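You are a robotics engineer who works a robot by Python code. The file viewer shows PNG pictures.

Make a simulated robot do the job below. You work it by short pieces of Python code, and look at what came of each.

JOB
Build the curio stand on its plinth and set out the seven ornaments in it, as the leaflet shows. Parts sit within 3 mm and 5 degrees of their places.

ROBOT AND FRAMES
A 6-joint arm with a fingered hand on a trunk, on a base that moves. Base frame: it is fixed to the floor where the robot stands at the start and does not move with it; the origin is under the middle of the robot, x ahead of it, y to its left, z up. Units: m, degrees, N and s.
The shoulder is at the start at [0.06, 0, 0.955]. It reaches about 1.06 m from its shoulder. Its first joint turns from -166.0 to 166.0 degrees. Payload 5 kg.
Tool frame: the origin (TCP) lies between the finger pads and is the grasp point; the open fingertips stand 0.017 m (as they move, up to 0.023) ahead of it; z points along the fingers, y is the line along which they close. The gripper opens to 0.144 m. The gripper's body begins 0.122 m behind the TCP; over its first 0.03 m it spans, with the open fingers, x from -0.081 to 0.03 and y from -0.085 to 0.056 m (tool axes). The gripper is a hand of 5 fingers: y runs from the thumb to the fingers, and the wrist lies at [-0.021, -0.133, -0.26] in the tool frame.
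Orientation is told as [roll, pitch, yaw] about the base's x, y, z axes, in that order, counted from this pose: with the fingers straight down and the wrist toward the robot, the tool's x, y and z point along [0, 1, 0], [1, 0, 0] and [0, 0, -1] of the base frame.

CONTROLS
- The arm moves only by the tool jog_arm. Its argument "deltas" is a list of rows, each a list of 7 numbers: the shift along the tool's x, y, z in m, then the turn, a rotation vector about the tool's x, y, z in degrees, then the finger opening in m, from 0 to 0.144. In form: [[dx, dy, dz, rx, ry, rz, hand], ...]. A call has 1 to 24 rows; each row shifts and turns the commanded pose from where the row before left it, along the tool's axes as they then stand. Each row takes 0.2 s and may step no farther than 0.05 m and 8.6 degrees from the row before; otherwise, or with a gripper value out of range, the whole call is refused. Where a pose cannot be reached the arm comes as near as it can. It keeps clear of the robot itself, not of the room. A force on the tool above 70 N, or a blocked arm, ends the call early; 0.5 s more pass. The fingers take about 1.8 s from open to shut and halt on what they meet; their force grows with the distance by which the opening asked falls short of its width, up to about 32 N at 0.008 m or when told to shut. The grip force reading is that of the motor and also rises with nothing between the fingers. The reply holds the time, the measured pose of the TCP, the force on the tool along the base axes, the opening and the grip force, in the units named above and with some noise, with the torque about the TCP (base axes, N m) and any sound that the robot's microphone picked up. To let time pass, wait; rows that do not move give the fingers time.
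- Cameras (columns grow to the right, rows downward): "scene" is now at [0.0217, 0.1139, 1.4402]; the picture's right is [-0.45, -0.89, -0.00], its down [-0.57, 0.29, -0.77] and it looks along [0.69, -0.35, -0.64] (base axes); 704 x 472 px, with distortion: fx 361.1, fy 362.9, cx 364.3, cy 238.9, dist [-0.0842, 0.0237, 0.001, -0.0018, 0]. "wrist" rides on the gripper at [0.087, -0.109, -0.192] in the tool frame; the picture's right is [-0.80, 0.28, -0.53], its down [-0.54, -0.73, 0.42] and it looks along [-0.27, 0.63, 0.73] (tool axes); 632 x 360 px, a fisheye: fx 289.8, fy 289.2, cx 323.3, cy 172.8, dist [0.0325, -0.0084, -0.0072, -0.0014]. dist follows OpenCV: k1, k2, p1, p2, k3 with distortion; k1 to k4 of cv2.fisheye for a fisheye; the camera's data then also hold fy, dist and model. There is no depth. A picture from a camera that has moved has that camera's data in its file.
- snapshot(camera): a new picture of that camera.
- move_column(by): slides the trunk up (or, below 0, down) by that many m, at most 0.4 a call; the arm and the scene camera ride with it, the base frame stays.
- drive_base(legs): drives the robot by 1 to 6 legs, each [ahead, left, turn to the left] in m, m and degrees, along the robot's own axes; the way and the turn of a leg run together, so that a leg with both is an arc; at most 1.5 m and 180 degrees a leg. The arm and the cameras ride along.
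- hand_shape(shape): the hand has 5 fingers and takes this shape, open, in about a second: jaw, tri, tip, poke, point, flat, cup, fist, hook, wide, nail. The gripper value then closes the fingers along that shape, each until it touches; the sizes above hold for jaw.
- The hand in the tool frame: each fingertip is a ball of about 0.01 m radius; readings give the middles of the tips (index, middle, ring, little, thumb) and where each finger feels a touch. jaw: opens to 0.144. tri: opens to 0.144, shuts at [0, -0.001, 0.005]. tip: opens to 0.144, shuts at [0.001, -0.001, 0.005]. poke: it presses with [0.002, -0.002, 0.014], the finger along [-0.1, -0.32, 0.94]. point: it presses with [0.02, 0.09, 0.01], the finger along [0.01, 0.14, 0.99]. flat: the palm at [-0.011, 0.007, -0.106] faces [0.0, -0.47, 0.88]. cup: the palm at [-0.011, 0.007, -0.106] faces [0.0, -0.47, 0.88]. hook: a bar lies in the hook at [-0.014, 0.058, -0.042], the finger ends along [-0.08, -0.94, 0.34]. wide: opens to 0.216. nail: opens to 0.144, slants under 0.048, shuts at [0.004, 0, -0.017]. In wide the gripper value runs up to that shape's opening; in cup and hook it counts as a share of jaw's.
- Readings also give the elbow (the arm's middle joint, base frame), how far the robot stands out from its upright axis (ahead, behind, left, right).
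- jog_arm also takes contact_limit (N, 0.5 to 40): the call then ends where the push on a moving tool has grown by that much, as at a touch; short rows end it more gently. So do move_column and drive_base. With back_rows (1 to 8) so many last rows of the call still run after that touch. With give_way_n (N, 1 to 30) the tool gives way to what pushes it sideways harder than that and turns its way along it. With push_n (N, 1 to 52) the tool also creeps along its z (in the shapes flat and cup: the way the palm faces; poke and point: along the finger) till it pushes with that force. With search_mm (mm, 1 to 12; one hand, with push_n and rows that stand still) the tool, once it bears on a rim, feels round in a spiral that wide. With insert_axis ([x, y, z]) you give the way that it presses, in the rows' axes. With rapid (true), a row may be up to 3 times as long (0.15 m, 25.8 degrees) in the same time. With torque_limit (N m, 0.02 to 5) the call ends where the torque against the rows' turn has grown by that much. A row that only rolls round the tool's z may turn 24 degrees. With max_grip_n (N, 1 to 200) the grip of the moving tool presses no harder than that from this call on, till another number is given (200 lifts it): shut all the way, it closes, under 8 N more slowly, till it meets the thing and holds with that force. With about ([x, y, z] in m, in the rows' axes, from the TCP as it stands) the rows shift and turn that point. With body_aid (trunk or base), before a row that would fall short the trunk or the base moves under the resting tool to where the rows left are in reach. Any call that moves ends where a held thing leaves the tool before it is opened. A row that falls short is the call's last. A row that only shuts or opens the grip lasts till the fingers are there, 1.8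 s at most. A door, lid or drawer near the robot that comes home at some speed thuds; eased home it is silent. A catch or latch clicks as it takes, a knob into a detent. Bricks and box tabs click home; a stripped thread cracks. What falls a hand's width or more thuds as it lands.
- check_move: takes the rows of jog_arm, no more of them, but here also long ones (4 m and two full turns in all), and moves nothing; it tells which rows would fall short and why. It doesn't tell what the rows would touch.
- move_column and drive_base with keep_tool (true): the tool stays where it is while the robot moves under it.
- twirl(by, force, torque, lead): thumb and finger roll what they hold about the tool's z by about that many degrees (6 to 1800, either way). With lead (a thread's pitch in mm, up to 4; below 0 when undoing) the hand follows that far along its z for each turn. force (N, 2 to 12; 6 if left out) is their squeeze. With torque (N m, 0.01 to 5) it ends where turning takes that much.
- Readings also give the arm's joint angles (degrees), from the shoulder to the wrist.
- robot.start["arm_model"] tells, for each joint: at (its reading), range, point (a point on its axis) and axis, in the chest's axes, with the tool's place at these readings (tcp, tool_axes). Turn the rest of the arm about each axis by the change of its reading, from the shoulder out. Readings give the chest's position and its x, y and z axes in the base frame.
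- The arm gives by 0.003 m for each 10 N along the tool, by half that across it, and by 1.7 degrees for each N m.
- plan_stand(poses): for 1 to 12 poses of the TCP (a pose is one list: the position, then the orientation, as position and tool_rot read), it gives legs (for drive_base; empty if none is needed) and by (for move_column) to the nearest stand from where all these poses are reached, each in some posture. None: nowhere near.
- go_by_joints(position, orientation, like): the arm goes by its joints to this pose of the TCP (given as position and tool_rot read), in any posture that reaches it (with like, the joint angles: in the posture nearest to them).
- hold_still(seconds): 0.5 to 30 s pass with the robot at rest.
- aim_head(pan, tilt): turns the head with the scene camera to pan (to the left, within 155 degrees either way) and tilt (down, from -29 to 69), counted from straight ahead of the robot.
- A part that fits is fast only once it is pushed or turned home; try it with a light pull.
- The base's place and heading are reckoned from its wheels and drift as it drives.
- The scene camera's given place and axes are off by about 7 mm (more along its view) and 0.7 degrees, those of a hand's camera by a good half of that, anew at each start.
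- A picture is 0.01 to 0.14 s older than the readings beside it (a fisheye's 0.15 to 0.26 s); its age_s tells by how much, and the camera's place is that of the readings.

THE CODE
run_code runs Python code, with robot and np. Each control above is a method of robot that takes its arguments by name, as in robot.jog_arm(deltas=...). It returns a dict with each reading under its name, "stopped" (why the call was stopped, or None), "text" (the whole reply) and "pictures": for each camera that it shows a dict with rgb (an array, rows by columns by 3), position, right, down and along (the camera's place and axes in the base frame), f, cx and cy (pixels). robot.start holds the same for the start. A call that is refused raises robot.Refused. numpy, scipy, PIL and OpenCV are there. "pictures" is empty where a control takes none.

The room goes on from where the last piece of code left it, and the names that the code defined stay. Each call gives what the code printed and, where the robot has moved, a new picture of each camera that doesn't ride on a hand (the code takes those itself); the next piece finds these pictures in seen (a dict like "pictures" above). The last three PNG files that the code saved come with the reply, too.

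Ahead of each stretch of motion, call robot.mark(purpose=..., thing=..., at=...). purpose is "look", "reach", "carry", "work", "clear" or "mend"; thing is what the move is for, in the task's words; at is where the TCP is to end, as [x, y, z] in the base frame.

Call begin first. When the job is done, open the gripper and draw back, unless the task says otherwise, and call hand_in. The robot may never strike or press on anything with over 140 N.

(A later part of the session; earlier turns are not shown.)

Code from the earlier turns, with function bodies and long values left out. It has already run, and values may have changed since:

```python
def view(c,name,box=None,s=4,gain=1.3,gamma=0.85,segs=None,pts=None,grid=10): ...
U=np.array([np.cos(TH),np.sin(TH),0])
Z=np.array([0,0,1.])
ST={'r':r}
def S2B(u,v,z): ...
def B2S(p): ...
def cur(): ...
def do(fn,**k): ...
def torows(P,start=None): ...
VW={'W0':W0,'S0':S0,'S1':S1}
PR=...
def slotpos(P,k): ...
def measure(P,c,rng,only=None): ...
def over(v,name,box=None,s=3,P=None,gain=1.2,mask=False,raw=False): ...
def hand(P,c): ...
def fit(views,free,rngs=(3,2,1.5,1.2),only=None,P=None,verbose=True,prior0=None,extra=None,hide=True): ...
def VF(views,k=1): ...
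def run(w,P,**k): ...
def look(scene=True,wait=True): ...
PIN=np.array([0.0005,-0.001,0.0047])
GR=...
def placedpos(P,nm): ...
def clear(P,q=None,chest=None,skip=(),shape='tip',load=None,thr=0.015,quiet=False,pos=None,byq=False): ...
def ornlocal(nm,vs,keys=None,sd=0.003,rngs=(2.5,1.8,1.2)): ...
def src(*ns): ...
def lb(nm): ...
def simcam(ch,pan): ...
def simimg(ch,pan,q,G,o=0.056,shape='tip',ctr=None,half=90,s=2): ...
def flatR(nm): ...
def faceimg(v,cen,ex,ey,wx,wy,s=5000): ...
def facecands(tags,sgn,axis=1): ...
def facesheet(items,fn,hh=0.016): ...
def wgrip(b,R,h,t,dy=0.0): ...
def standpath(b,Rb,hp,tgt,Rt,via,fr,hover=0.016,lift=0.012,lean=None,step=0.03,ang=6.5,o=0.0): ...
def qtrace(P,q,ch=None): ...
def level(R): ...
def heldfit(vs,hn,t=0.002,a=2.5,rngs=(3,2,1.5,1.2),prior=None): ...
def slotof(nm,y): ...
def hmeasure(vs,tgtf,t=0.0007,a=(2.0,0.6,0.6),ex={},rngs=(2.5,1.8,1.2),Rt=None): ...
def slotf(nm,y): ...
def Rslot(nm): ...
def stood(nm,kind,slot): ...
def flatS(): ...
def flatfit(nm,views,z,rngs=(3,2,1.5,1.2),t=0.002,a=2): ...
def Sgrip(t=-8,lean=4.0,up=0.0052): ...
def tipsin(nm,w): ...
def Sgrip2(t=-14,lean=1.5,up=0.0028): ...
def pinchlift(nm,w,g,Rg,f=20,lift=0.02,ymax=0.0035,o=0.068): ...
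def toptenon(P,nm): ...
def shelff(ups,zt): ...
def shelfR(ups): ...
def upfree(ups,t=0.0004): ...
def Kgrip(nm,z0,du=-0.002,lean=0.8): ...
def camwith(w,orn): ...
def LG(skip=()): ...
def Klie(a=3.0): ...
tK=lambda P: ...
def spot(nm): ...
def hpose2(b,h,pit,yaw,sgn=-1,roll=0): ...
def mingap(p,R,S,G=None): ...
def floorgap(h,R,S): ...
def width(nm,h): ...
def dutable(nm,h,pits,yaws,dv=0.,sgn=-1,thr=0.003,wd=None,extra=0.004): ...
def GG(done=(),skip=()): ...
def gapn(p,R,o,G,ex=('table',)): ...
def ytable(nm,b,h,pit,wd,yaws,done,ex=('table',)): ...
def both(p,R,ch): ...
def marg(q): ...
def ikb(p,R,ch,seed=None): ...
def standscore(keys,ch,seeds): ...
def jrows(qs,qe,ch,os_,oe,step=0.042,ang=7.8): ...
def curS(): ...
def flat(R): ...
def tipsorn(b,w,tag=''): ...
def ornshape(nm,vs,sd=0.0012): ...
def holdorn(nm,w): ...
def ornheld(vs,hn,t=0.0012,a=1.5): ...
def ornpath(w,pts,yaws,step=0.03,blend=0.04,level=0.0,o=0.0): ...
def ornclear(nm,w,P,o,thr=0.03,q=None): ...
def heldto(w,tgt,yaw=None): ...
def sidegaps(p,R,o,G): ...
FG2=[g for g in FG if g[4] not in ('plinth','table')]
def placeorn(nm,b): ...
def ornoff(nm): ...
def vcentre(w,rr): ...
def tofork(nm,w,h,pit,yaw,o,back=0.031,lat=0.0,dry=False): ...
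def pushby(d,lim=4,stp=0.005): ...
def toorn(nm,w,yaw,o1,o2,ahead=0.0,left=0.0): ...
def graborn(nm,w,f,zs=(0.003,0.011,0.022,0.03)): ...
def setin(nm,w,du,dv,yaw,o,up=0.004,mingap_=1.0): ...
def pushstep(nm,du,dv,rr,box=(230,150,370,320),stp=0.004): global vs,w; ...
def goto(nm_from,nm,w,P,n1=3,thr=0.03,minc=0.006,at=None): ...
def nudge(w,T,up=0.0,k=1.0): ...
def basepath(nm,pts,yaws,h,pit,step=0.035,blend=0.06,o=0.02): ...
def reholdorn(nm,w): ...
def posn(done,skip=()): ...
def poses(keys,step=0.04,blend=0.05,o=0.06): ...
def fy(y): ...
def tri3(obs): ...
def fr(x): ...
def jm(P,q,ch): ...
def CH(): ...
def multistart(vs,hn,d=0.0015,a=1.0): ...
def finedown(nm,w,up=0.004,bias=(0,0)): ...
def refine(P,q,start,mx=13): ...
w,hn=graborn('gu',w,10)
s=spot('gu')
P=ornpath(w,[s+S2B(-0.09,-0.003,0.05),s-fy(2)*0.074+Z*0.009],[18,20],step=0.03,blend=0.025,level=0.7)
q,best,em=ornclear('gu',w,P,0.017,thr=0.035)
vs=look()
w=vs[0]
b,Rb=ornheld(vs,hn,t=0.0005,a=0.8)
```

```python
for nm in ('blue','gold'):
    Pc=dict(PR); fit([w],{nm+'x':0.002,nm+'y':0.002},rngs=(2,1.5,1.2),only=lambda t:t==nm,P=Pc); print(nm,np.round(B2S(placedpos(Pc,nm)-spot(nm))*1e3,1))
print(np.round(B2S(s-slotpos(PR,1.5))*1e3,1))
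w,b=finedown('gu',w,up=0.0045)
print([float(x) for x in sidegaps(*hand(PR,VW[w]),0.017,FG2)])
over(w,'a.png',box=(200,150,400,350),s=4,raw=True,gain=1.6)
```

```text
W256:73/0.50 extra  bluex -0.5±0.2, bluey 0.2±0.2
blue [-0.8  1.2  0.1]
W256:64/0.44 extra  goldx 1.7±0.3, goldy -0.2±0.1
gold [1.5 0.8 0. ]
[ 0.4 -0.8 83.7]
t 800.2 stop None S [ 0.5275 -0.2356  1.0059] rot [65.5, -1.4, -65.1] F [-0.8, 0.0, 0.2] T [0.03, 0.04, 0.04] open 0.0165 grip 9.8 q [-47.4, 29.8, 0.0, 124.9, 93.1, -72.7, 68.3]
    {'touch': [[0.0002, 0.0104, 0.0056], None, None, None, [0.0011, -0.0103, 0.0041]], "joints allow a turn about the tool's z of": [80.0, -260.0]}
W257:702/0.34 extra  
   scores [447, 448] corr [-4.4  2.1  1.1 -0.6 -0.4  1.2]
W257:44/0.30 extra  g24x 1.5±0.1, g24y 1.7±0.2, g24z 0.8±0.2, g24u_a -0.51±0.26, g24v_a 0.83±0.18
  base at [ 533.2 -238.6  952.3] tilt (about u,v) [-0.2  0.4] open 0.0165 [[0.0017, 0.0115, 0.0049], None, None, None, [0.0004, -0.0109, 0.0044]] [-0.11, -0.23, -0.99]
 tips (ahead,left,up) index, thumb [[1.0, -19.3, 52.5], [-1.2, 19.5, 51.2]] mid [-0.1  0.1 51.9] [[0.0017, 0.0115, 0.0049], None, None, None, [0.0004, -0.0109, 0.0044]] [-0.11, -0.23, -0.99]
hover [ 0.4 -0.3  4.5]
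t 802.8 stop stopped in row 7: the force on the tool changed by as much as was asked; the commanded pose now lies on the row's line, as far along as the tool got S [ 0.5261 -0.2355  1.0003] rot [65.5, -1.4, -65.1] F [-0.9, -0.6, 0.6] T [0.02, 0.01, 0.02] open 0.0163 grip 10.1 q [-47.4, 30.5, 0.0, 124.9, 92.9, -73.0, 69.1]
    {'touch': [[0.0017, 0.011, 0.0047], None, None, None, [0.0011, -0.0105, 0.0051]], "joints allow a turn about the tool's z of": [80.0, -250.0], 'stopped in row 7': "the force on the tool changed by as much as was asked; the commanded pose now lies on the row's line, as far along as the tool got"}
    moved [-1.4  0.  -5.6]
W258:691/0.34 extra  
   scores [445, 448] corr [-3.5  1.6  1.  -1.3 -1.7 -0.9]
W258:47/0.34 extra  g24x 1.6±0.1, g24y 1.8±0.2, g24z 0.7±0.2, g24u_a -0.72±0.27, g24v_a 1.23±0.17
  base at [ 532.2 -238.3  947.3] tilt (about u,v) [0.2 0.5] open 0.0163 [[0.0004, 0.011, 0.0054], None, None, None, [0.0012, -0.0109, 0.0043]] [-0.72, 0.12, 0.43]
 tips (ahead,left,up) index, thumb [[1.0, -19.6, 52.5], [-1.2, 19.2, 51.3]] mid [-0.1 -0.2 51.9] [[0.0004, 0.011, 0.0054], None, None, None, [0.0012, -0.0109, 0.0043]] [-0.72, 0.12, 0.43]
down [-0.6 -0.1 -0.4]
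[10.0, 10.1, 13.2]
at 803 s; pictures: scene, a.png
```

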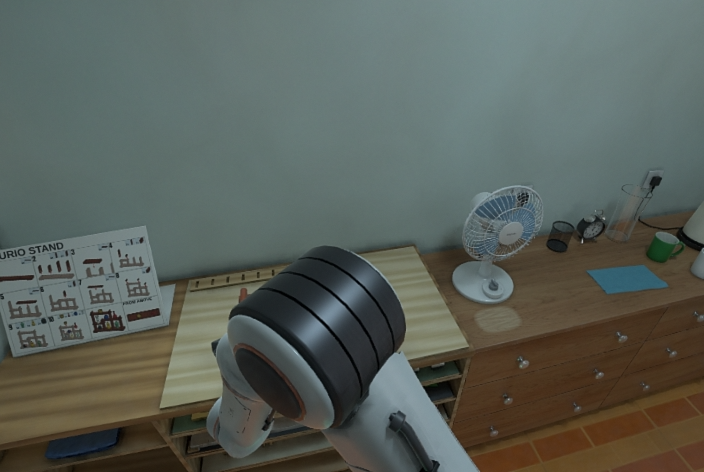

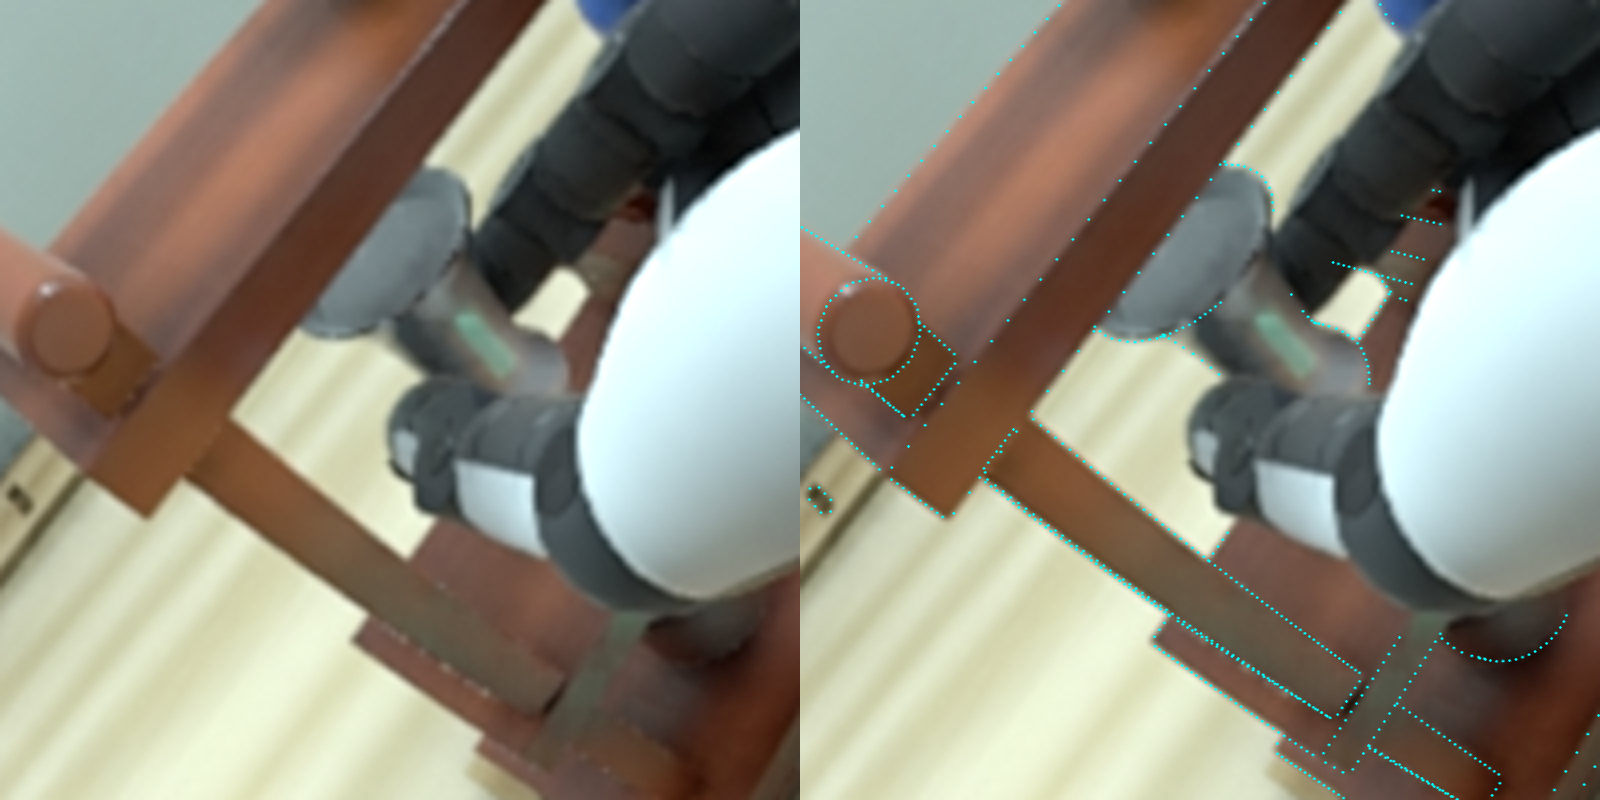

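```python
robot.mark(purpose='clear',thing='white vase',at=[float(x) for x in cur()[0]-U*0.12])
ST['o']=0.030
r=do(robot.jog_arm,deltas=[[0,0,0,0,0,0,0.030]])
placeorn('gu',b)
vs=look(scene=False); w=vs[0]; ornlocal('gu',vs); print(np.round(ornoff('gu')*1e3,1)); T=tipsorn(placedpos(PR,'gu'),w)
print([float(x) for x in sidegaps(*hand(PR,VW[w]),0.030,FG2)])
over(w,'a.png',box=(200,150,400,350),s=4,raw=True,gain=1.6)
ph,Rh=hand(PR,VW[w])
for ent in (6,10,14,18):
    Pq=[(ph-fy(ent)*d+Z*min(d*0.1,0.003),Rh,0.030) for d in np.arange(0.004,0.08,0.004)]
    print(ent,end=' '); clear(Pq,thr=0.012)
```

```text
t 804.8 stop None S [ 0.5264 -0.2356  1.0001] rot [65.5, -1.4, -65.1] F [0.1, 0.8, -0.3] T [0.0, 0.0, -0.02] open 0.0316 grip 0.0 q [-47.4, 30.5, 0.0, 124.8, 92.9, -73.0, 69.1]
    {'mean force': [0.05, -0.2, 0.46], "joints allow a turn about the tool's z of": [80.0, -250.0]}
W259:709/0.34 extra  
   scores [450, 453] corr [-3.4  1.6  1.  -1.2 -1.7 -0.8]
W259:56/0.49 extra  gux -1.2±0.2, guy -0.7±0.1
[-1.6  0.1  0.3]
 tips (ahead,left,up) index, thumb [[0.9, -27.0, 50.3], [-1.0, 25.2, 49.6]] mid [-0.  -0.9 50. ] None [-0.12, -0.2, 0.08]
[4.6, 6.2, 12.5]
6 n 19 ik err 0.0000 q end [-54  25   0 135  99 -77  75] q4 125..134 q5 93..99 q6 -77..-72 q7 69..74 max step 0 | index/gu 5@1, index/yB 6@9, thumb/gu 6@0, thumb/yU 6@0
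10 n 19 ik err 0.0000 q end [-54  25   0 136  98 -77  75] q4 125..135 q5 93..98 q6 -77..-72 q7 69..75 max step 0 | index/yB 4@9, thumb/gu 5@0, index/gu 6@0, thumb/yU 7@0
14 n 19 ik err 0.0000 q end [-53  24   0 136  97 -77  75] q4 125..136 q5 93..97 q6 -76..-72 q7 69..75 max step 0 | index/yB 4@9, thumb/gu 5@0, index/gu 6@0, thumb/yU 7@0
18 n 19 ik err 0.0000 q end [-52  24   0 137  97 -77  76] q4 125..136 q5 92..96 q6 -76..-72 q7 69..75 max step 0 | index/yB 3@9, thumb/gu 5@0, index/gu 6@0, thumb/yU 7@0
at 805 s; pictures: scene, a.png
```

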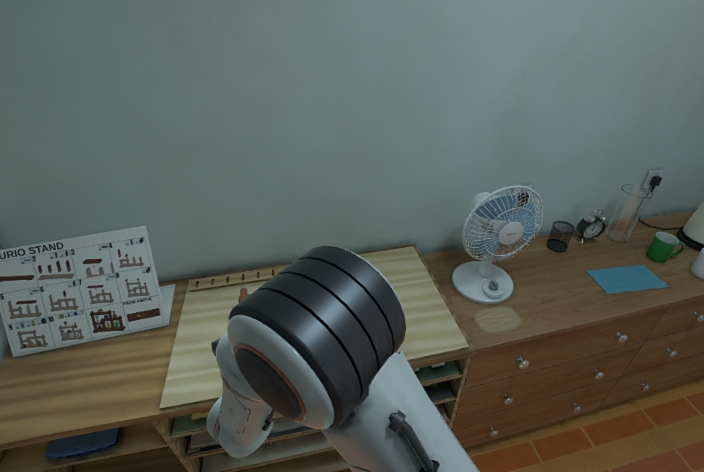

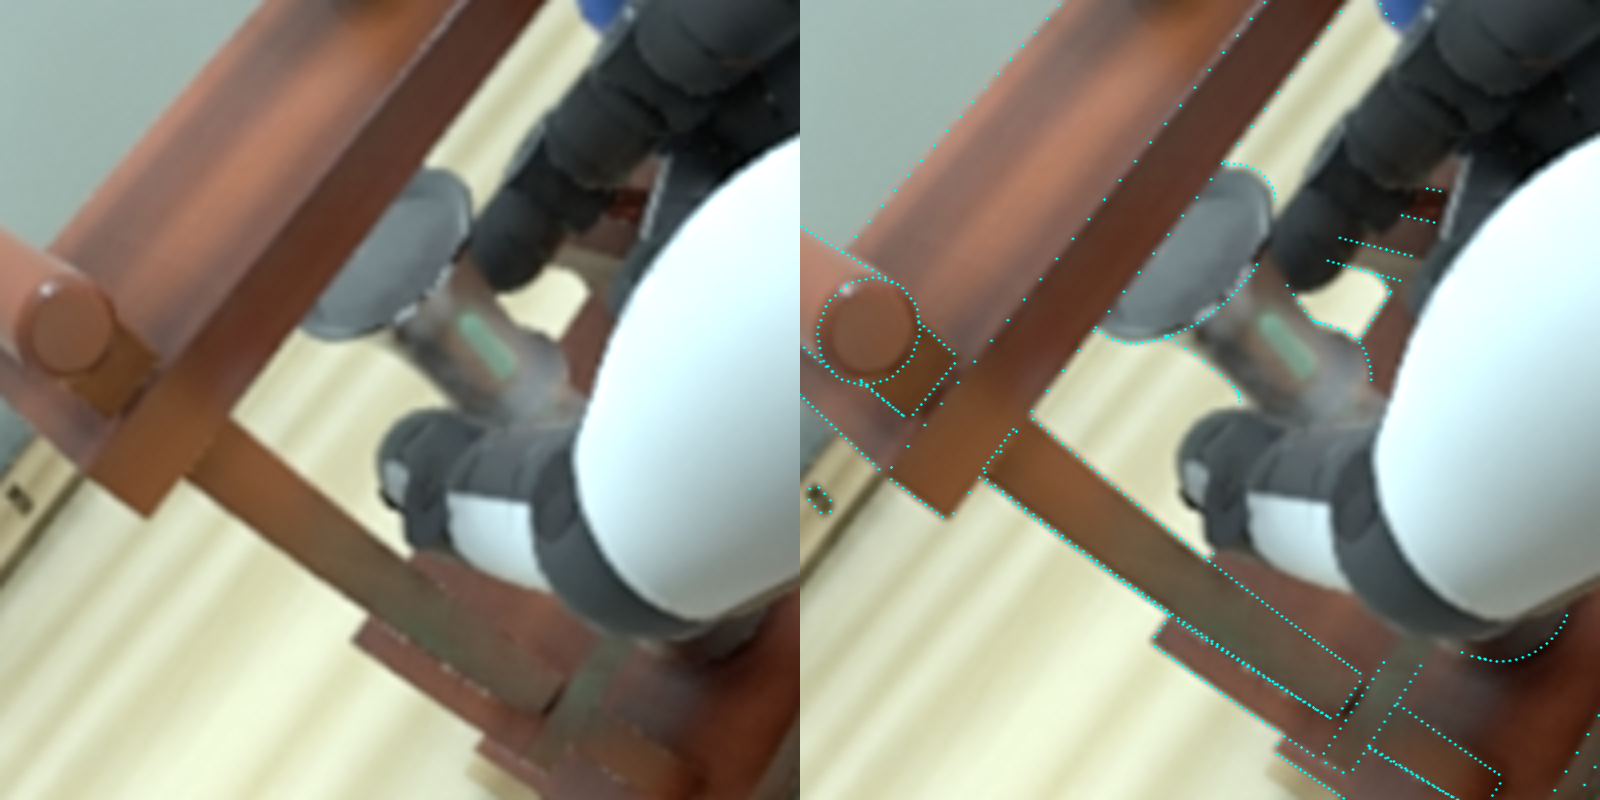

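```python
ph,Rh=hand(PR,VW[w])
Pq=[(ph-fy(7)*d+Z*z,Rh,0.030) for d,z in [(0.004,0.001),(0.011,0.002),(0.02,0.004),(0.032,0.006),(0.047,0.008),(0.064,0.010),(0.078,0.011)]]
q,best,em=clear(Pq,thr=0.012); assert min(v[0] for v in best.values())>0.004
r=run(w,Pq)
vs=look(); w=vs[0]
for nm in ('gu','blue','gold','black'):
    Pc=dict(PR); fit([w],{nm+'x':0.002,nm+'y':0.002},rngs=(2,1.5,1.2),only=lambda t:t==nm,P=Pc); print(nm,np.round(B2S(placedpos(Pc,nm)-spot(nm))*1e3,1))
over(w,'a.png',box=(150,80,420,350),s=4,gain=1.5)
```

```text
n 7 ik err 0.0000 q end [-54  23   0 136 100 -77  74] q4 125..135 q5 93..99 q6 -77..-72 q7 68..73 max step 2 | index/gu 5@0, thumb/gu 6@0, thumb/yU 6@0, index/yB 6@0, index/yA 12@0
t 807.2 stop None S [ 0.448  -0.2453  1.0122] rot [65.5, -1.5, -65.1] F [0.2, 0.0, 0.7] T [0.0, -0.02, -0.01] open 0.0317 grip 0.1 q [-54.7, 23.5, 0.0, 135.8, 99.7, -77.7, 74.1]
    {"joints allow a turn about the tool's z of": [90.0, -240.0]}
W260:732/0.31 extra  
   scores [462, 464] corr [-4.1  3.9  1.2 -1.2 -0.5 -0.4]
W260:114/0.72 extra  gux -2.7±0.2, guy -0.5±0.1
gu [-3.1  0.3  0.3]
W260:69/0.36 extra  bluex -0.3±0.2, bluey 0.3±0.2
blue [-0.6  1.3  0.1]
W260:60/0.34 extra  goldx 1.4±0.3, goldy -0.1±0.1
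gold [1.3 0.9 0. ]
Traceback (most recent call last):
  File "code396", line 7, in <module>
    Pc=dict(PR); fit([w],{nm+'x':0.002,nm+'y':0.002},rngs=(2,1.5,1.2),only=lambda t:t==nm,P=Pc); print(nm,np.round(B2S(placedpos(Pc,nm)-spot(nm))*1e3,1))
                 ~~~^^^^^^^^^^^^^^^^^^^^^^^^^^^^^^^^^^^^^^^^^^^^^^^^^^^^^^^^^^^^^^^^^^^^^^^^^^^
  File "code31", line 18, in fit
    w0=np.concatenate([m['w']/np.sqrt(1+np.bincount(m['idx'])[m['idx']]/5) for m in M if len(m['t'])])/0.35
       ~~~~~~~~~~~~~~^^^^^^^^^^^^^^^^^^^^^^^^^^^^^^^^^^^^^^^^^^^^^^^^^^^^^^^^^^^^^^^^^^^^^^^^^^^^^^^^^
ValueError: need at least one array to concatenate
at 808 s; pictures: scene
```

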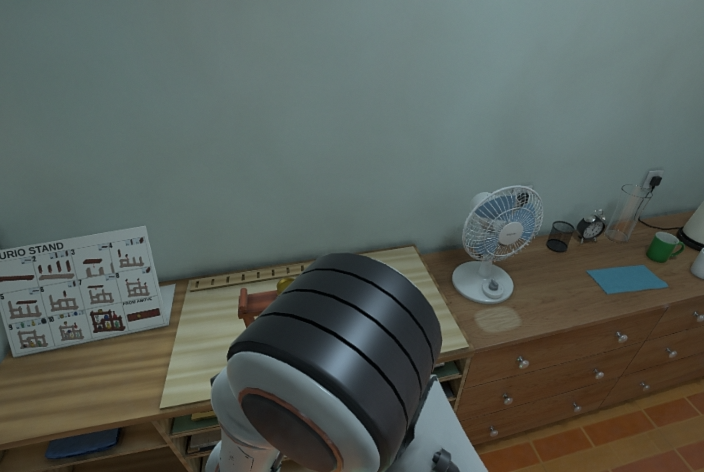

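```python
Pc=dict(PR); fit([w],{'gux':0.002,'guy':0.002},rngs=(2,1.5,1.2),only=lambda t:t=='gu',P=Pc)
over(w,'a.png',box=(225,190,325,290),s=8,raw=True,gain=1.7,P=Pc)
Pd=dict(Pc); F={'gur%d'%i:0.0012 for i in range(12)}; F.update({'guH':0.002,'gux':0.003,'guy':0.003})
fit([w],F,rngs=(2,1.5,1.2,1.0),only=lambda t:t=='gu',P=Pd); print(np.round(B2S(placedpos(Pd,'gu')-spot('gu'))*1e3,1))
over(w,'b.png',box=(225,190,325,290),s=8,raw=True,gain=1.7,P=Pd)
```

```text
W260:114/0.72 extra  gux -2.7±0.2, guy -0.5±0.1
W260:117/0.21 extra  gur0 18.1±0.3, gur1 14.7±0.3, gur2 11.9±0.3, gur3 11.2±0.2, gur4 12.2±0.4, gur5 14.6±0.3, gur6 13.5±0.3, gur7 11.2±0.2, gur8 11.0±0.2, gur9 12.2±0.2, gur10 16.2±0.2, gur11 20.6±0.2, guH 85.3±0.5, gux -1.3±0.8, guy -0.6±0.2
[-1.7  0.2  0.3]
at 808 s; pictures: a.png, b.png
```

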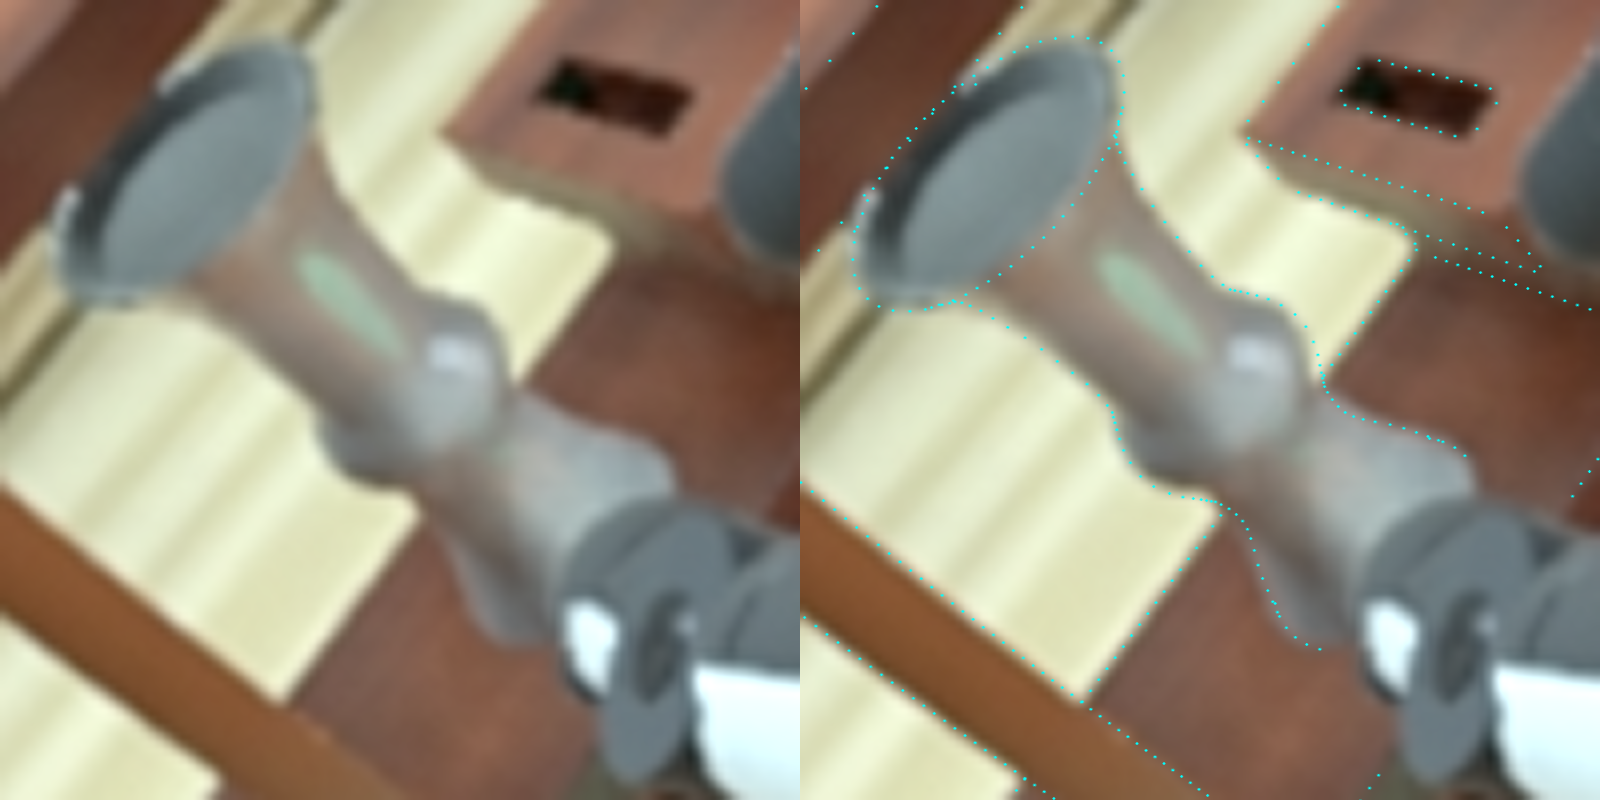

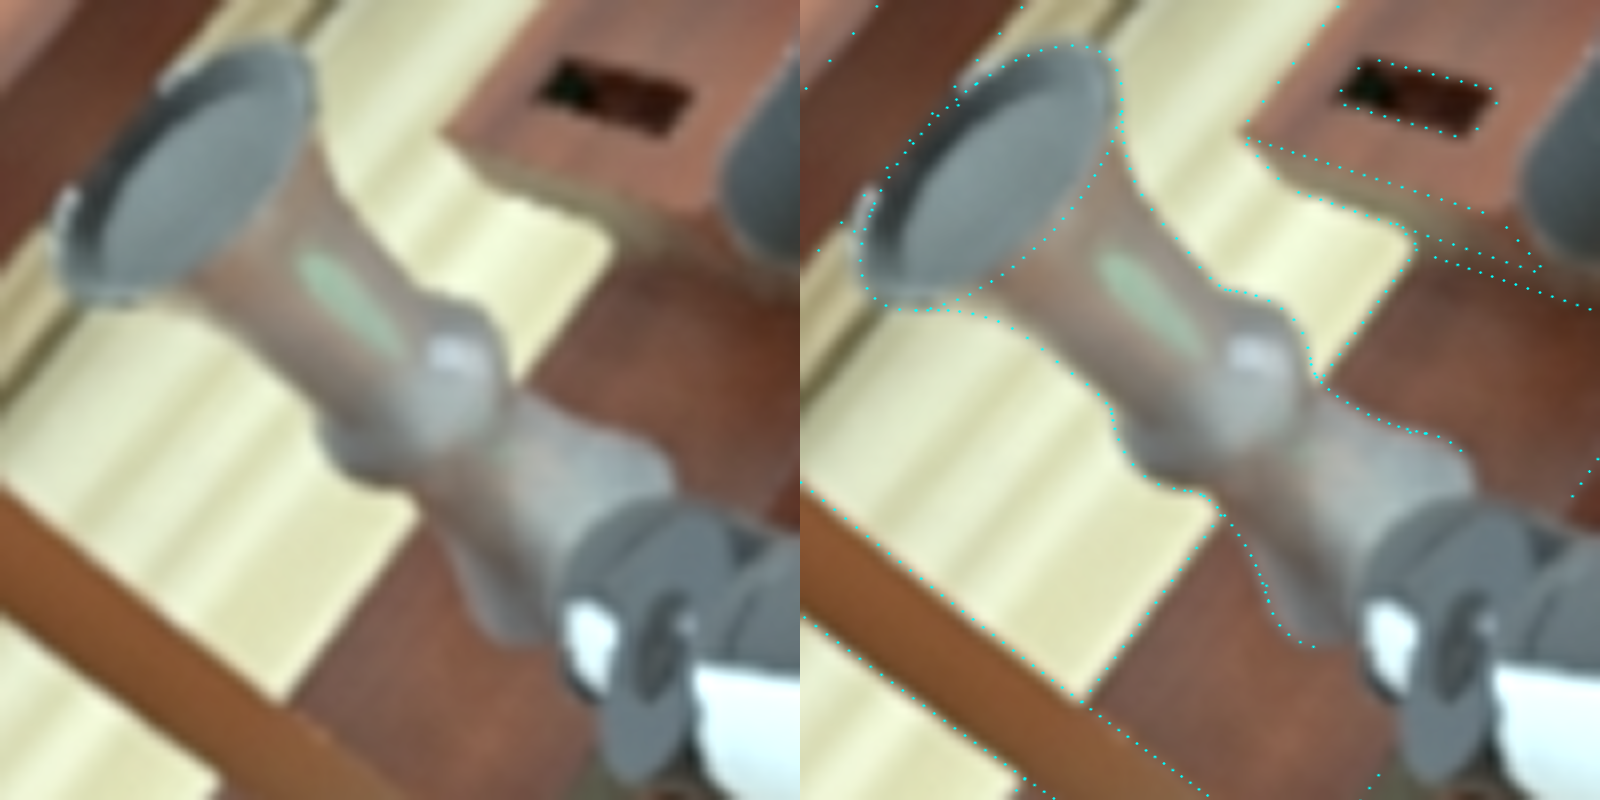

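```python
gv=[]
for k,c in VW.items():
    if k[0]=='W' and k[1:].isdigit() and int(k[1:])>=150:
        try:
            m=measure(PR,c,1.5,lambda t:t=='gu')
            if len(m['t'])>45: gv.append((k,len(m['t']),np.round(B2S(c['position']),2).tolist()))
        except Exception as e: pass
print(gv)
Pd=dict(PR); F={'gur%d'%i:0.0012 for i in range(12)}; F.update({'guH':0.002,'gux':0.003,'guy':0.003,'guu':0.002,'guv':0.002})
fit(['W251','W252','W253','W259','W260'],F,rngs=(2,1.5,1.2,1.0),only=lambda t:t=='gu',P=Pd); print(np.round(B2S(placedpos(Pd,'gu')-spot('gu'))*1e3,1))
Pd=dict(PR); F={'gur%d'%i:0.0012 for i in range(12)}; F.update({'guH':0.002,'gux':0.003,'guy':0.003})
fit(['W259','W260'],F,rngs=(2,1.5,1.2,1.0),only=lambda t:t=='gu',P=Pd); print(np.round(B2S(placedpos(Pd,'gu')-spot('gu'))*1e3,1))
print(np.round(B2S(VW['W260']['position']),3),np.round(B2S(VW['W259']['position']),3),np.round(B2S(VW['S260']['position']),3))
```

```text
[('W150', 130, [0.57, -0.4, 1.08]), ('W151', 143, [0.57, -0.4, 1.05]), ('W153', 47, [0.42, -0.3, 1.19]), ('W154', 50, [0.43, -0.3, 1.18]), ('W166', 50, [0.42, -0.37, 1.21]), ('W167', 50, [0.42, -0.37, 1.2]), ('W168', 65, [0.43, -0.54, 1.2]), ('W169', 61, [0.42, -0.53, 1.2]), ('W170', 60, [0.42, -0.53, 1.21]), ('W175', 107, [0.67, -0.51, 1.1]), ('W176', 113, [0.66, -0.51, 1.07]), ('W177', 115, [0.66, -0.51, 1.1]), ('W178', 83, [0.42, -0.18, 1.1]), ('W179', 71, [0.42, -0.18, 1.09]), ('W180', 64, [0.42, -0.18, 1.08]), ('W191', 109, [0.48, 0.04, 1.09]), ('W192', 115, [0.51, 0.03, 1.06]), ('W193', 117, [0.51, 0.03, 1.1]), ('W194', 66, [0.39, -0.13, 1.09]), ('W195', 71, [0.41, -0.13, 1.09]), ('W196', 66, [0.41, -0.13, 1.09]), ('W197', 66, [0.41, -0.13, 1.09]), ('W198', 64, [0.39, -0.13, 1.08]), ('W201', 116, [0.47, 0.14, 1.07]), ('W202', 118,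 [0.51, 0.14, 1.06]), ('W203', 113, [0.51, 0.13, 1.1]), ('W212', 119, [0.65, 0.17, 1.07]), ('W213', 118, [0.69, 0.15, 1.07]), ('W214', 119, [0.69, 0.15, 1.1]), ('W222', 113, [0.52, 0.06, 1.12]), ('W223', 118, [0.56, 0.05, 1.1]), ('W224', 108, [0.56, 0.06, 1.14]), ('W251', 50, [0.61, -0.5, 1.24]), ('W252', 99, [0.62, -0.52, 1.07]), ('W253', 81, [0.6, -0.49, 1.05]), ('W259', 59, [0.36, -0.18, 1.16]), ('W260', 116, [0.28, -0.19, 1.17])]
W251:39/0.27 W252:91/0.24 W253:81/0.27 W259:57/0.24 W260:115/0.37 extra  gur0 18.1±0.2, gur1 14.7±0.3, gur2 11.9±0.3, gur3 11.3±0.2, gur4 12.2±0.3, gur5 14.6±0.2, gur6 13.1±0.1, gur7 11.2±0.1, gur8 10.9±0.1, gur9 12.6±0.1, gur10 16.3±0.2, gur11 21.1±0.1, guH 87.1±0.2, gux -1.8±0.3, guy -0.6±0.1, guu 639.1±0.1, guv -309.2±0.3
[-2.2  0.2  0.3]
W259:58/0.26 W260:119/0.24 extra  gur0 18.0±0.3, gur1 14.5±0.3, gur2 11.8±0.3, gur3 11.2±0.2, gur4 12.4±0.3, gur5 14.7±0.2, gur6 13.2±0.2, gur7 11.2±0.1, gur8 10.9±0.1, gur9 12.4±0.2, gur10 16.5±0.2, gur11 20.6±0.1, guH 85.9±0.3, gux -1.2±0.4, guy -0.7±0.1
[-1.6  0.1  0.3]
[ 0.281 -0.191  1.168] [ 0.359 -0.181  1.156] [-0.074 -0.333  1.65 ]
at 808 s; pictures: none, as the robot has not moved
```

```python
PR['gux'],PR['guy']=-0.0013,-0.0007
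ph,Rh=hand(PR,VW[w]); qn=np.array(ST['r']['joint angles'])
keys=[(ph+Rh@PIN,65.5,20),(S2B(0.43,-0.30,1.04),58,8),(S2B(0.43,-0.55,1.07),45,-5),(S2B(0.47,-0.70,1.07),40,-5)]
PF=poses(keys,o=0.03,step=0.04); n=len(PF); PF=[(p,R,0.03+0.06*min(1,max(0,(i-1)/(n-3)))) for i,(p,R,o) in enumerate(PF)]
PF=refine(PF,qn,(ph,Rh),mx=16)
q,best,em=clear(PF,thr=0.06); print(np.round(qtrace(PF,qn)).astype(int).tolist())
print(robot.check_move(deltas=torows(PF,start=(ph,Rh)))['text'][:100])
clear(PF[-1:],q=q,thr=0.15)
```

```text
n 13 ik err 0.0000 q end [  7   0   0 134 104 -38  -2] q4 133..143 q5 103..118 q6 -75..-37 q7 -2..69 max step 10 | index/yB 45@0, index/yA 50@0, index/yS 54@0, index/blue 58@0, index/gu 59@0, thumb/gu 59@0, thumb/yA 60@5
[[-54, 20, 0, 136, 103, -75, 69], [-54, 15, 0, 136, 114, -76, 60], [-51, 10, 0, 138, 119, -75, 54], [-46, 6, 0, 140, 118, -72, 49], [-41, 3, 0, 142, 118, -69, 43], [-36, -1, 0, 143, 117, -66, 37], [-30, -3, 0, 144, 117, -63, 31], [-23, -5, 0, 144, 116, -60, 24], [-16, -6, 0, 143, 114, -56, 18], [-9, -5, 0, 141, 111, -50, 12], [-2, -4, 0, 139, 107, -45, 6], [4, -1, 0, 135, 105, -40, 1], [7, 0, 0, 134, 104, -38, -2]]
every row is in reach
fingertips at the last pose, as now bent (base frame): [[0.531, -0.678, 1.069]
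n 1 ik err 0.0000 q end [  7   0   0 134 104 -38  -2] q4 133..133 q5 104..104 q6 -37..-37 q7 -2..-2 max step 0 |
at 808 s; pictures: scene
```

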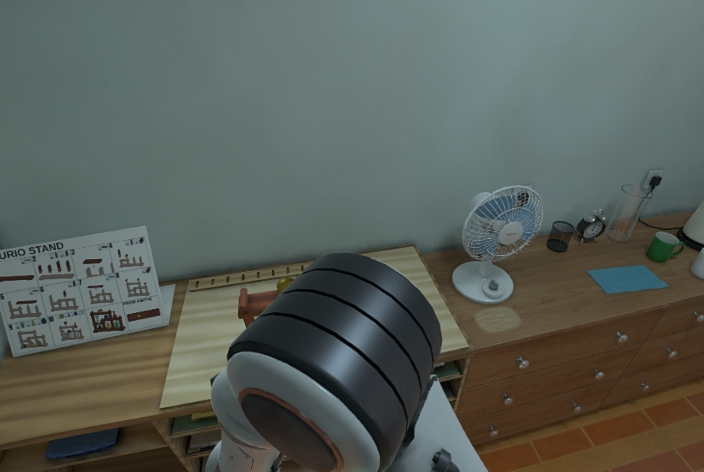

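```python
keys=[(ph+Rh@PIN,65.5,20),(S2B(0.432,-0.30,1.04),56,6),(S2B(0.435,-0.55,1.06),40,-8),(S2B(0.475,-0.70,1.06),36,-8)]
PF=poses(keys,o=0.03,step=0.04); n=len(PF); PF=[(p,R,0.03+0.06*min(1,max(0,(i-1)/(n-3)))) for i,(p,R,o) in enumerate(PF)]
PF=refine(PF,qn,(ph,Rh),mx=16)
q,best,em=clear(PF,thr=0.06); assert em<1e-3 and min(v[0] for v in best.values())>0.04
robot.mark(purpose='clear',thing='white vase',at=[float(x) for x in PF[-1][0]])
r=run(w,PF)
vs=look(); w=vs[0]; sv=vs[1]
fit([sv],VF([sv]),rngs=(2.5,1.8,1.2),only=lambda t:t not in GR,hide=False)
Pc=dict(PR)
for nm in ('gu','blue','gold','red','green','gourd','black'):
    fit([sv],{nm+'x':0.002,nm+'y':0.003},rngs=(1.5,1.2),only=lambda t:t==nm,P=Pc); print('   ',nm,'stored',np.round(ornoff(nm)*1e3,1),'scene',np.round(B2S(placedpos(Pc,nm)-spot(nm))*1e3,1))
over(sv,'a.png',box=(230,265,400,395),s=5,raw=True,gain=1.8,P=Pc)
```

```text
n 14 ik err 0.0000 q end [  5   3   0 129 115 -43  -8] q4 129..139 q5 103..124 q6 -75..-42 q7 -8..69 max step 10 | index/yB 42@0, index/yA 50@0, index/yS 52@0, thumb/yA 56@5, index/gu 56@0, thumb/yM 58@5, index/blue 58@1, thumb/gu 58@0, index/yM 58@3, index/ySt 60@0
t 811.0 stop None S [ 0.4715 -0.6964  1.0652] rot [36.0, 0.3, -92.2] F [-0.3, 0.0, 0.7] T [-0.03, -0.01, 0.0] open 0.0883 grip 0.0 q [5.0, 2.5, 0.0, 129.6, 115.4, -42.6, -9.1]
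    {"joints allow a turn about the tool's z of": [40.0, -270.0]}
W261:78/0.10 extra  
   scores [76, 76] corr [ 0.1  1.3 -0.3  0.1  0.   0.6]
S261:798/0.22 extra  S261_0 -0.2±0.8, S261_1 -0.1±0.6, S261_2 0.5±0.7, S261_3 0.3±0.5, S261_4 -0.4±0.7, S261_5 -0.1±0.5
S261:64/0.13 extra  gux -0.4±0.3, guy -0.4±0.2
    gu stored [-1.7  0.1  0.3] scene [-0.8  0.5  0.3]
S261:38/0.32 extra  bluex 0.0±0.6, bluey -0.1±0.3
    blue stored [-1.   1.3  0.1] scene [-0.3  0.9  0.1]
S261:52/0.37 extra  goldx -0.7±0.4, goldy 0.5±0.3
    gold stored [-0.5  1.8  0. ] scene [-0.8  1.6  0. ]
S261:68/0.25 extra  redx -1.0±0.4, redy -0.6±0.2
    red stored [-0.5  0.1  0.1] scene [-1.4  0.3  0.1]
S261:60/0.43 extra  greenx 0.2±0.6, greeny -0.5±0.3
    green stored [-1.  -0.1 -0.3] scene [-0.2 -0.3 -0.3]
S261:49/0.33 extra  gourdx 0.9±0.4, gourdy -0.8±0.3
    gourd stored [-0.3 -0.9 -0.5] scene [ 0.7 -0.4 -0.5]
S261:28/0.79 extra  blackx 0.7±1.0, blacky 0.3±0.4
    black stored [ 0.2 -0.8 -0.6] scene [ 0.5  0.8 -0.6]
at 812 s; pictures: scene, a.png
```

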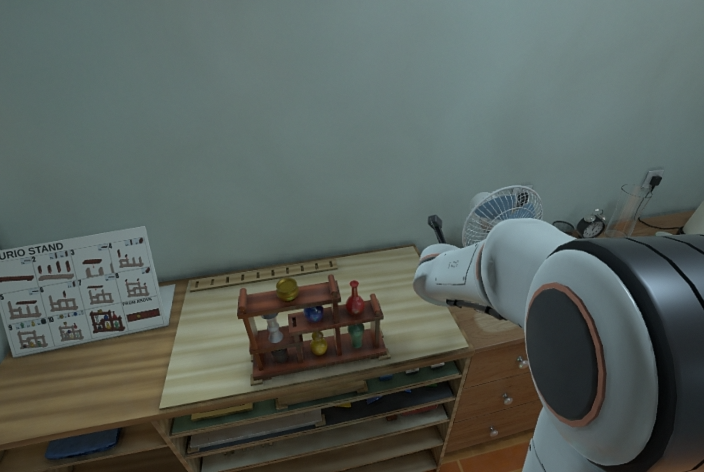

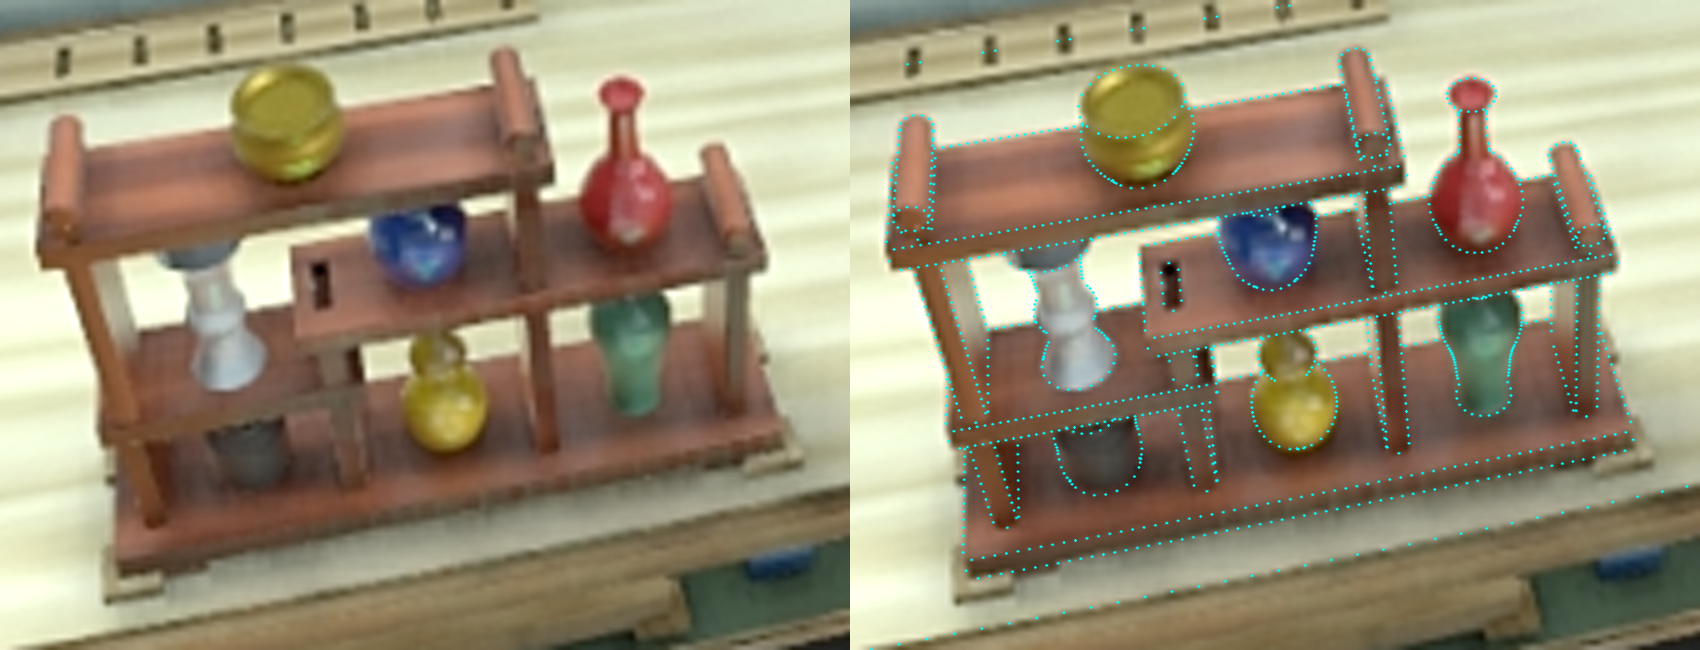

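```python
import os,glob
print(sorted(glob.glob('*.png'))[:80])
view(VW[sv],'a.png',(0,220,180,365),9,1.5,grid=0)
print([k for k in VW if not (k[1:].isdigit())][:60])
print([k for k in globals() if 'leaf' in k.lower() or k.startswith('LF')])
```

```text
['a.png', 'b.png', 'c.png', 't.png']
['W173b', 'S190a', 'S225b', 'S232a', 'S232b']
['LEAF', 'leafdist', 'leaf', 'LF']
at 812 s; pictures: a.png
```

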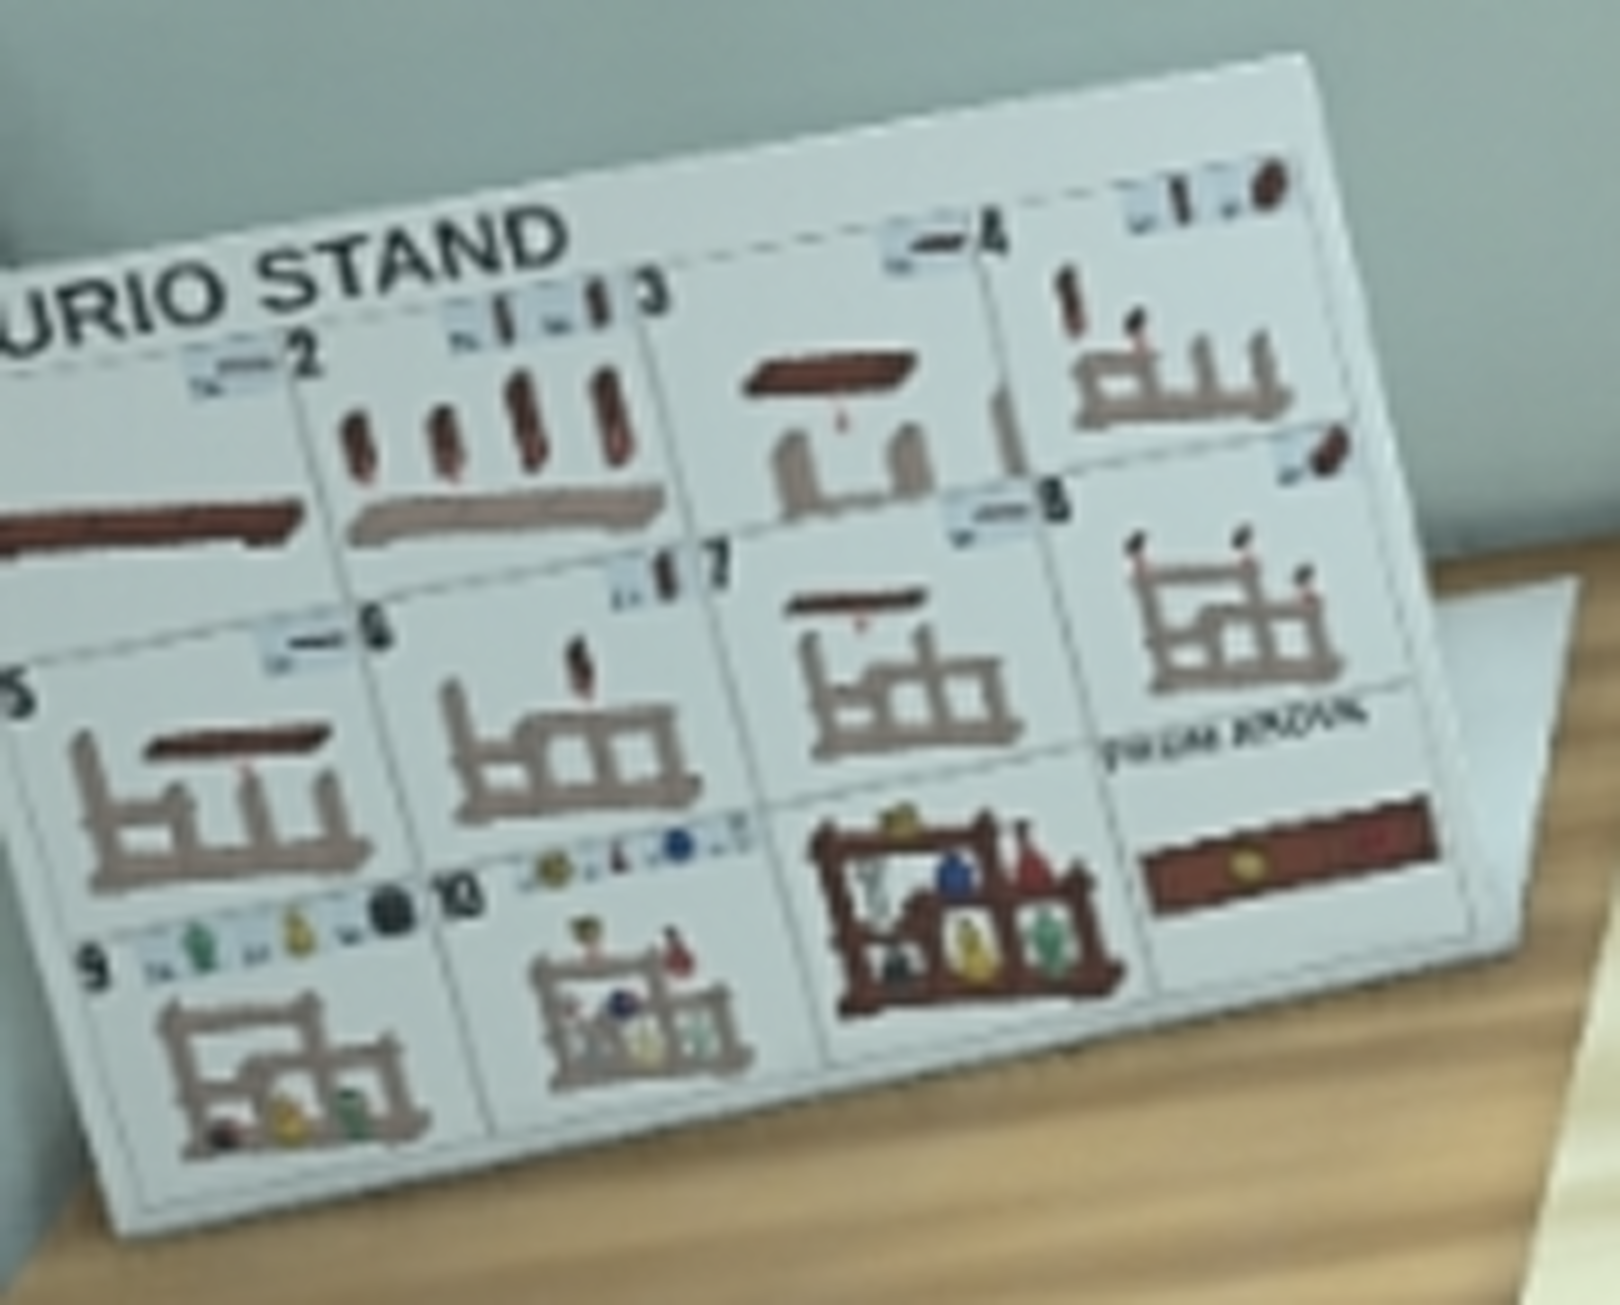

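Request:
hand_in()

```text
Handed in.
```

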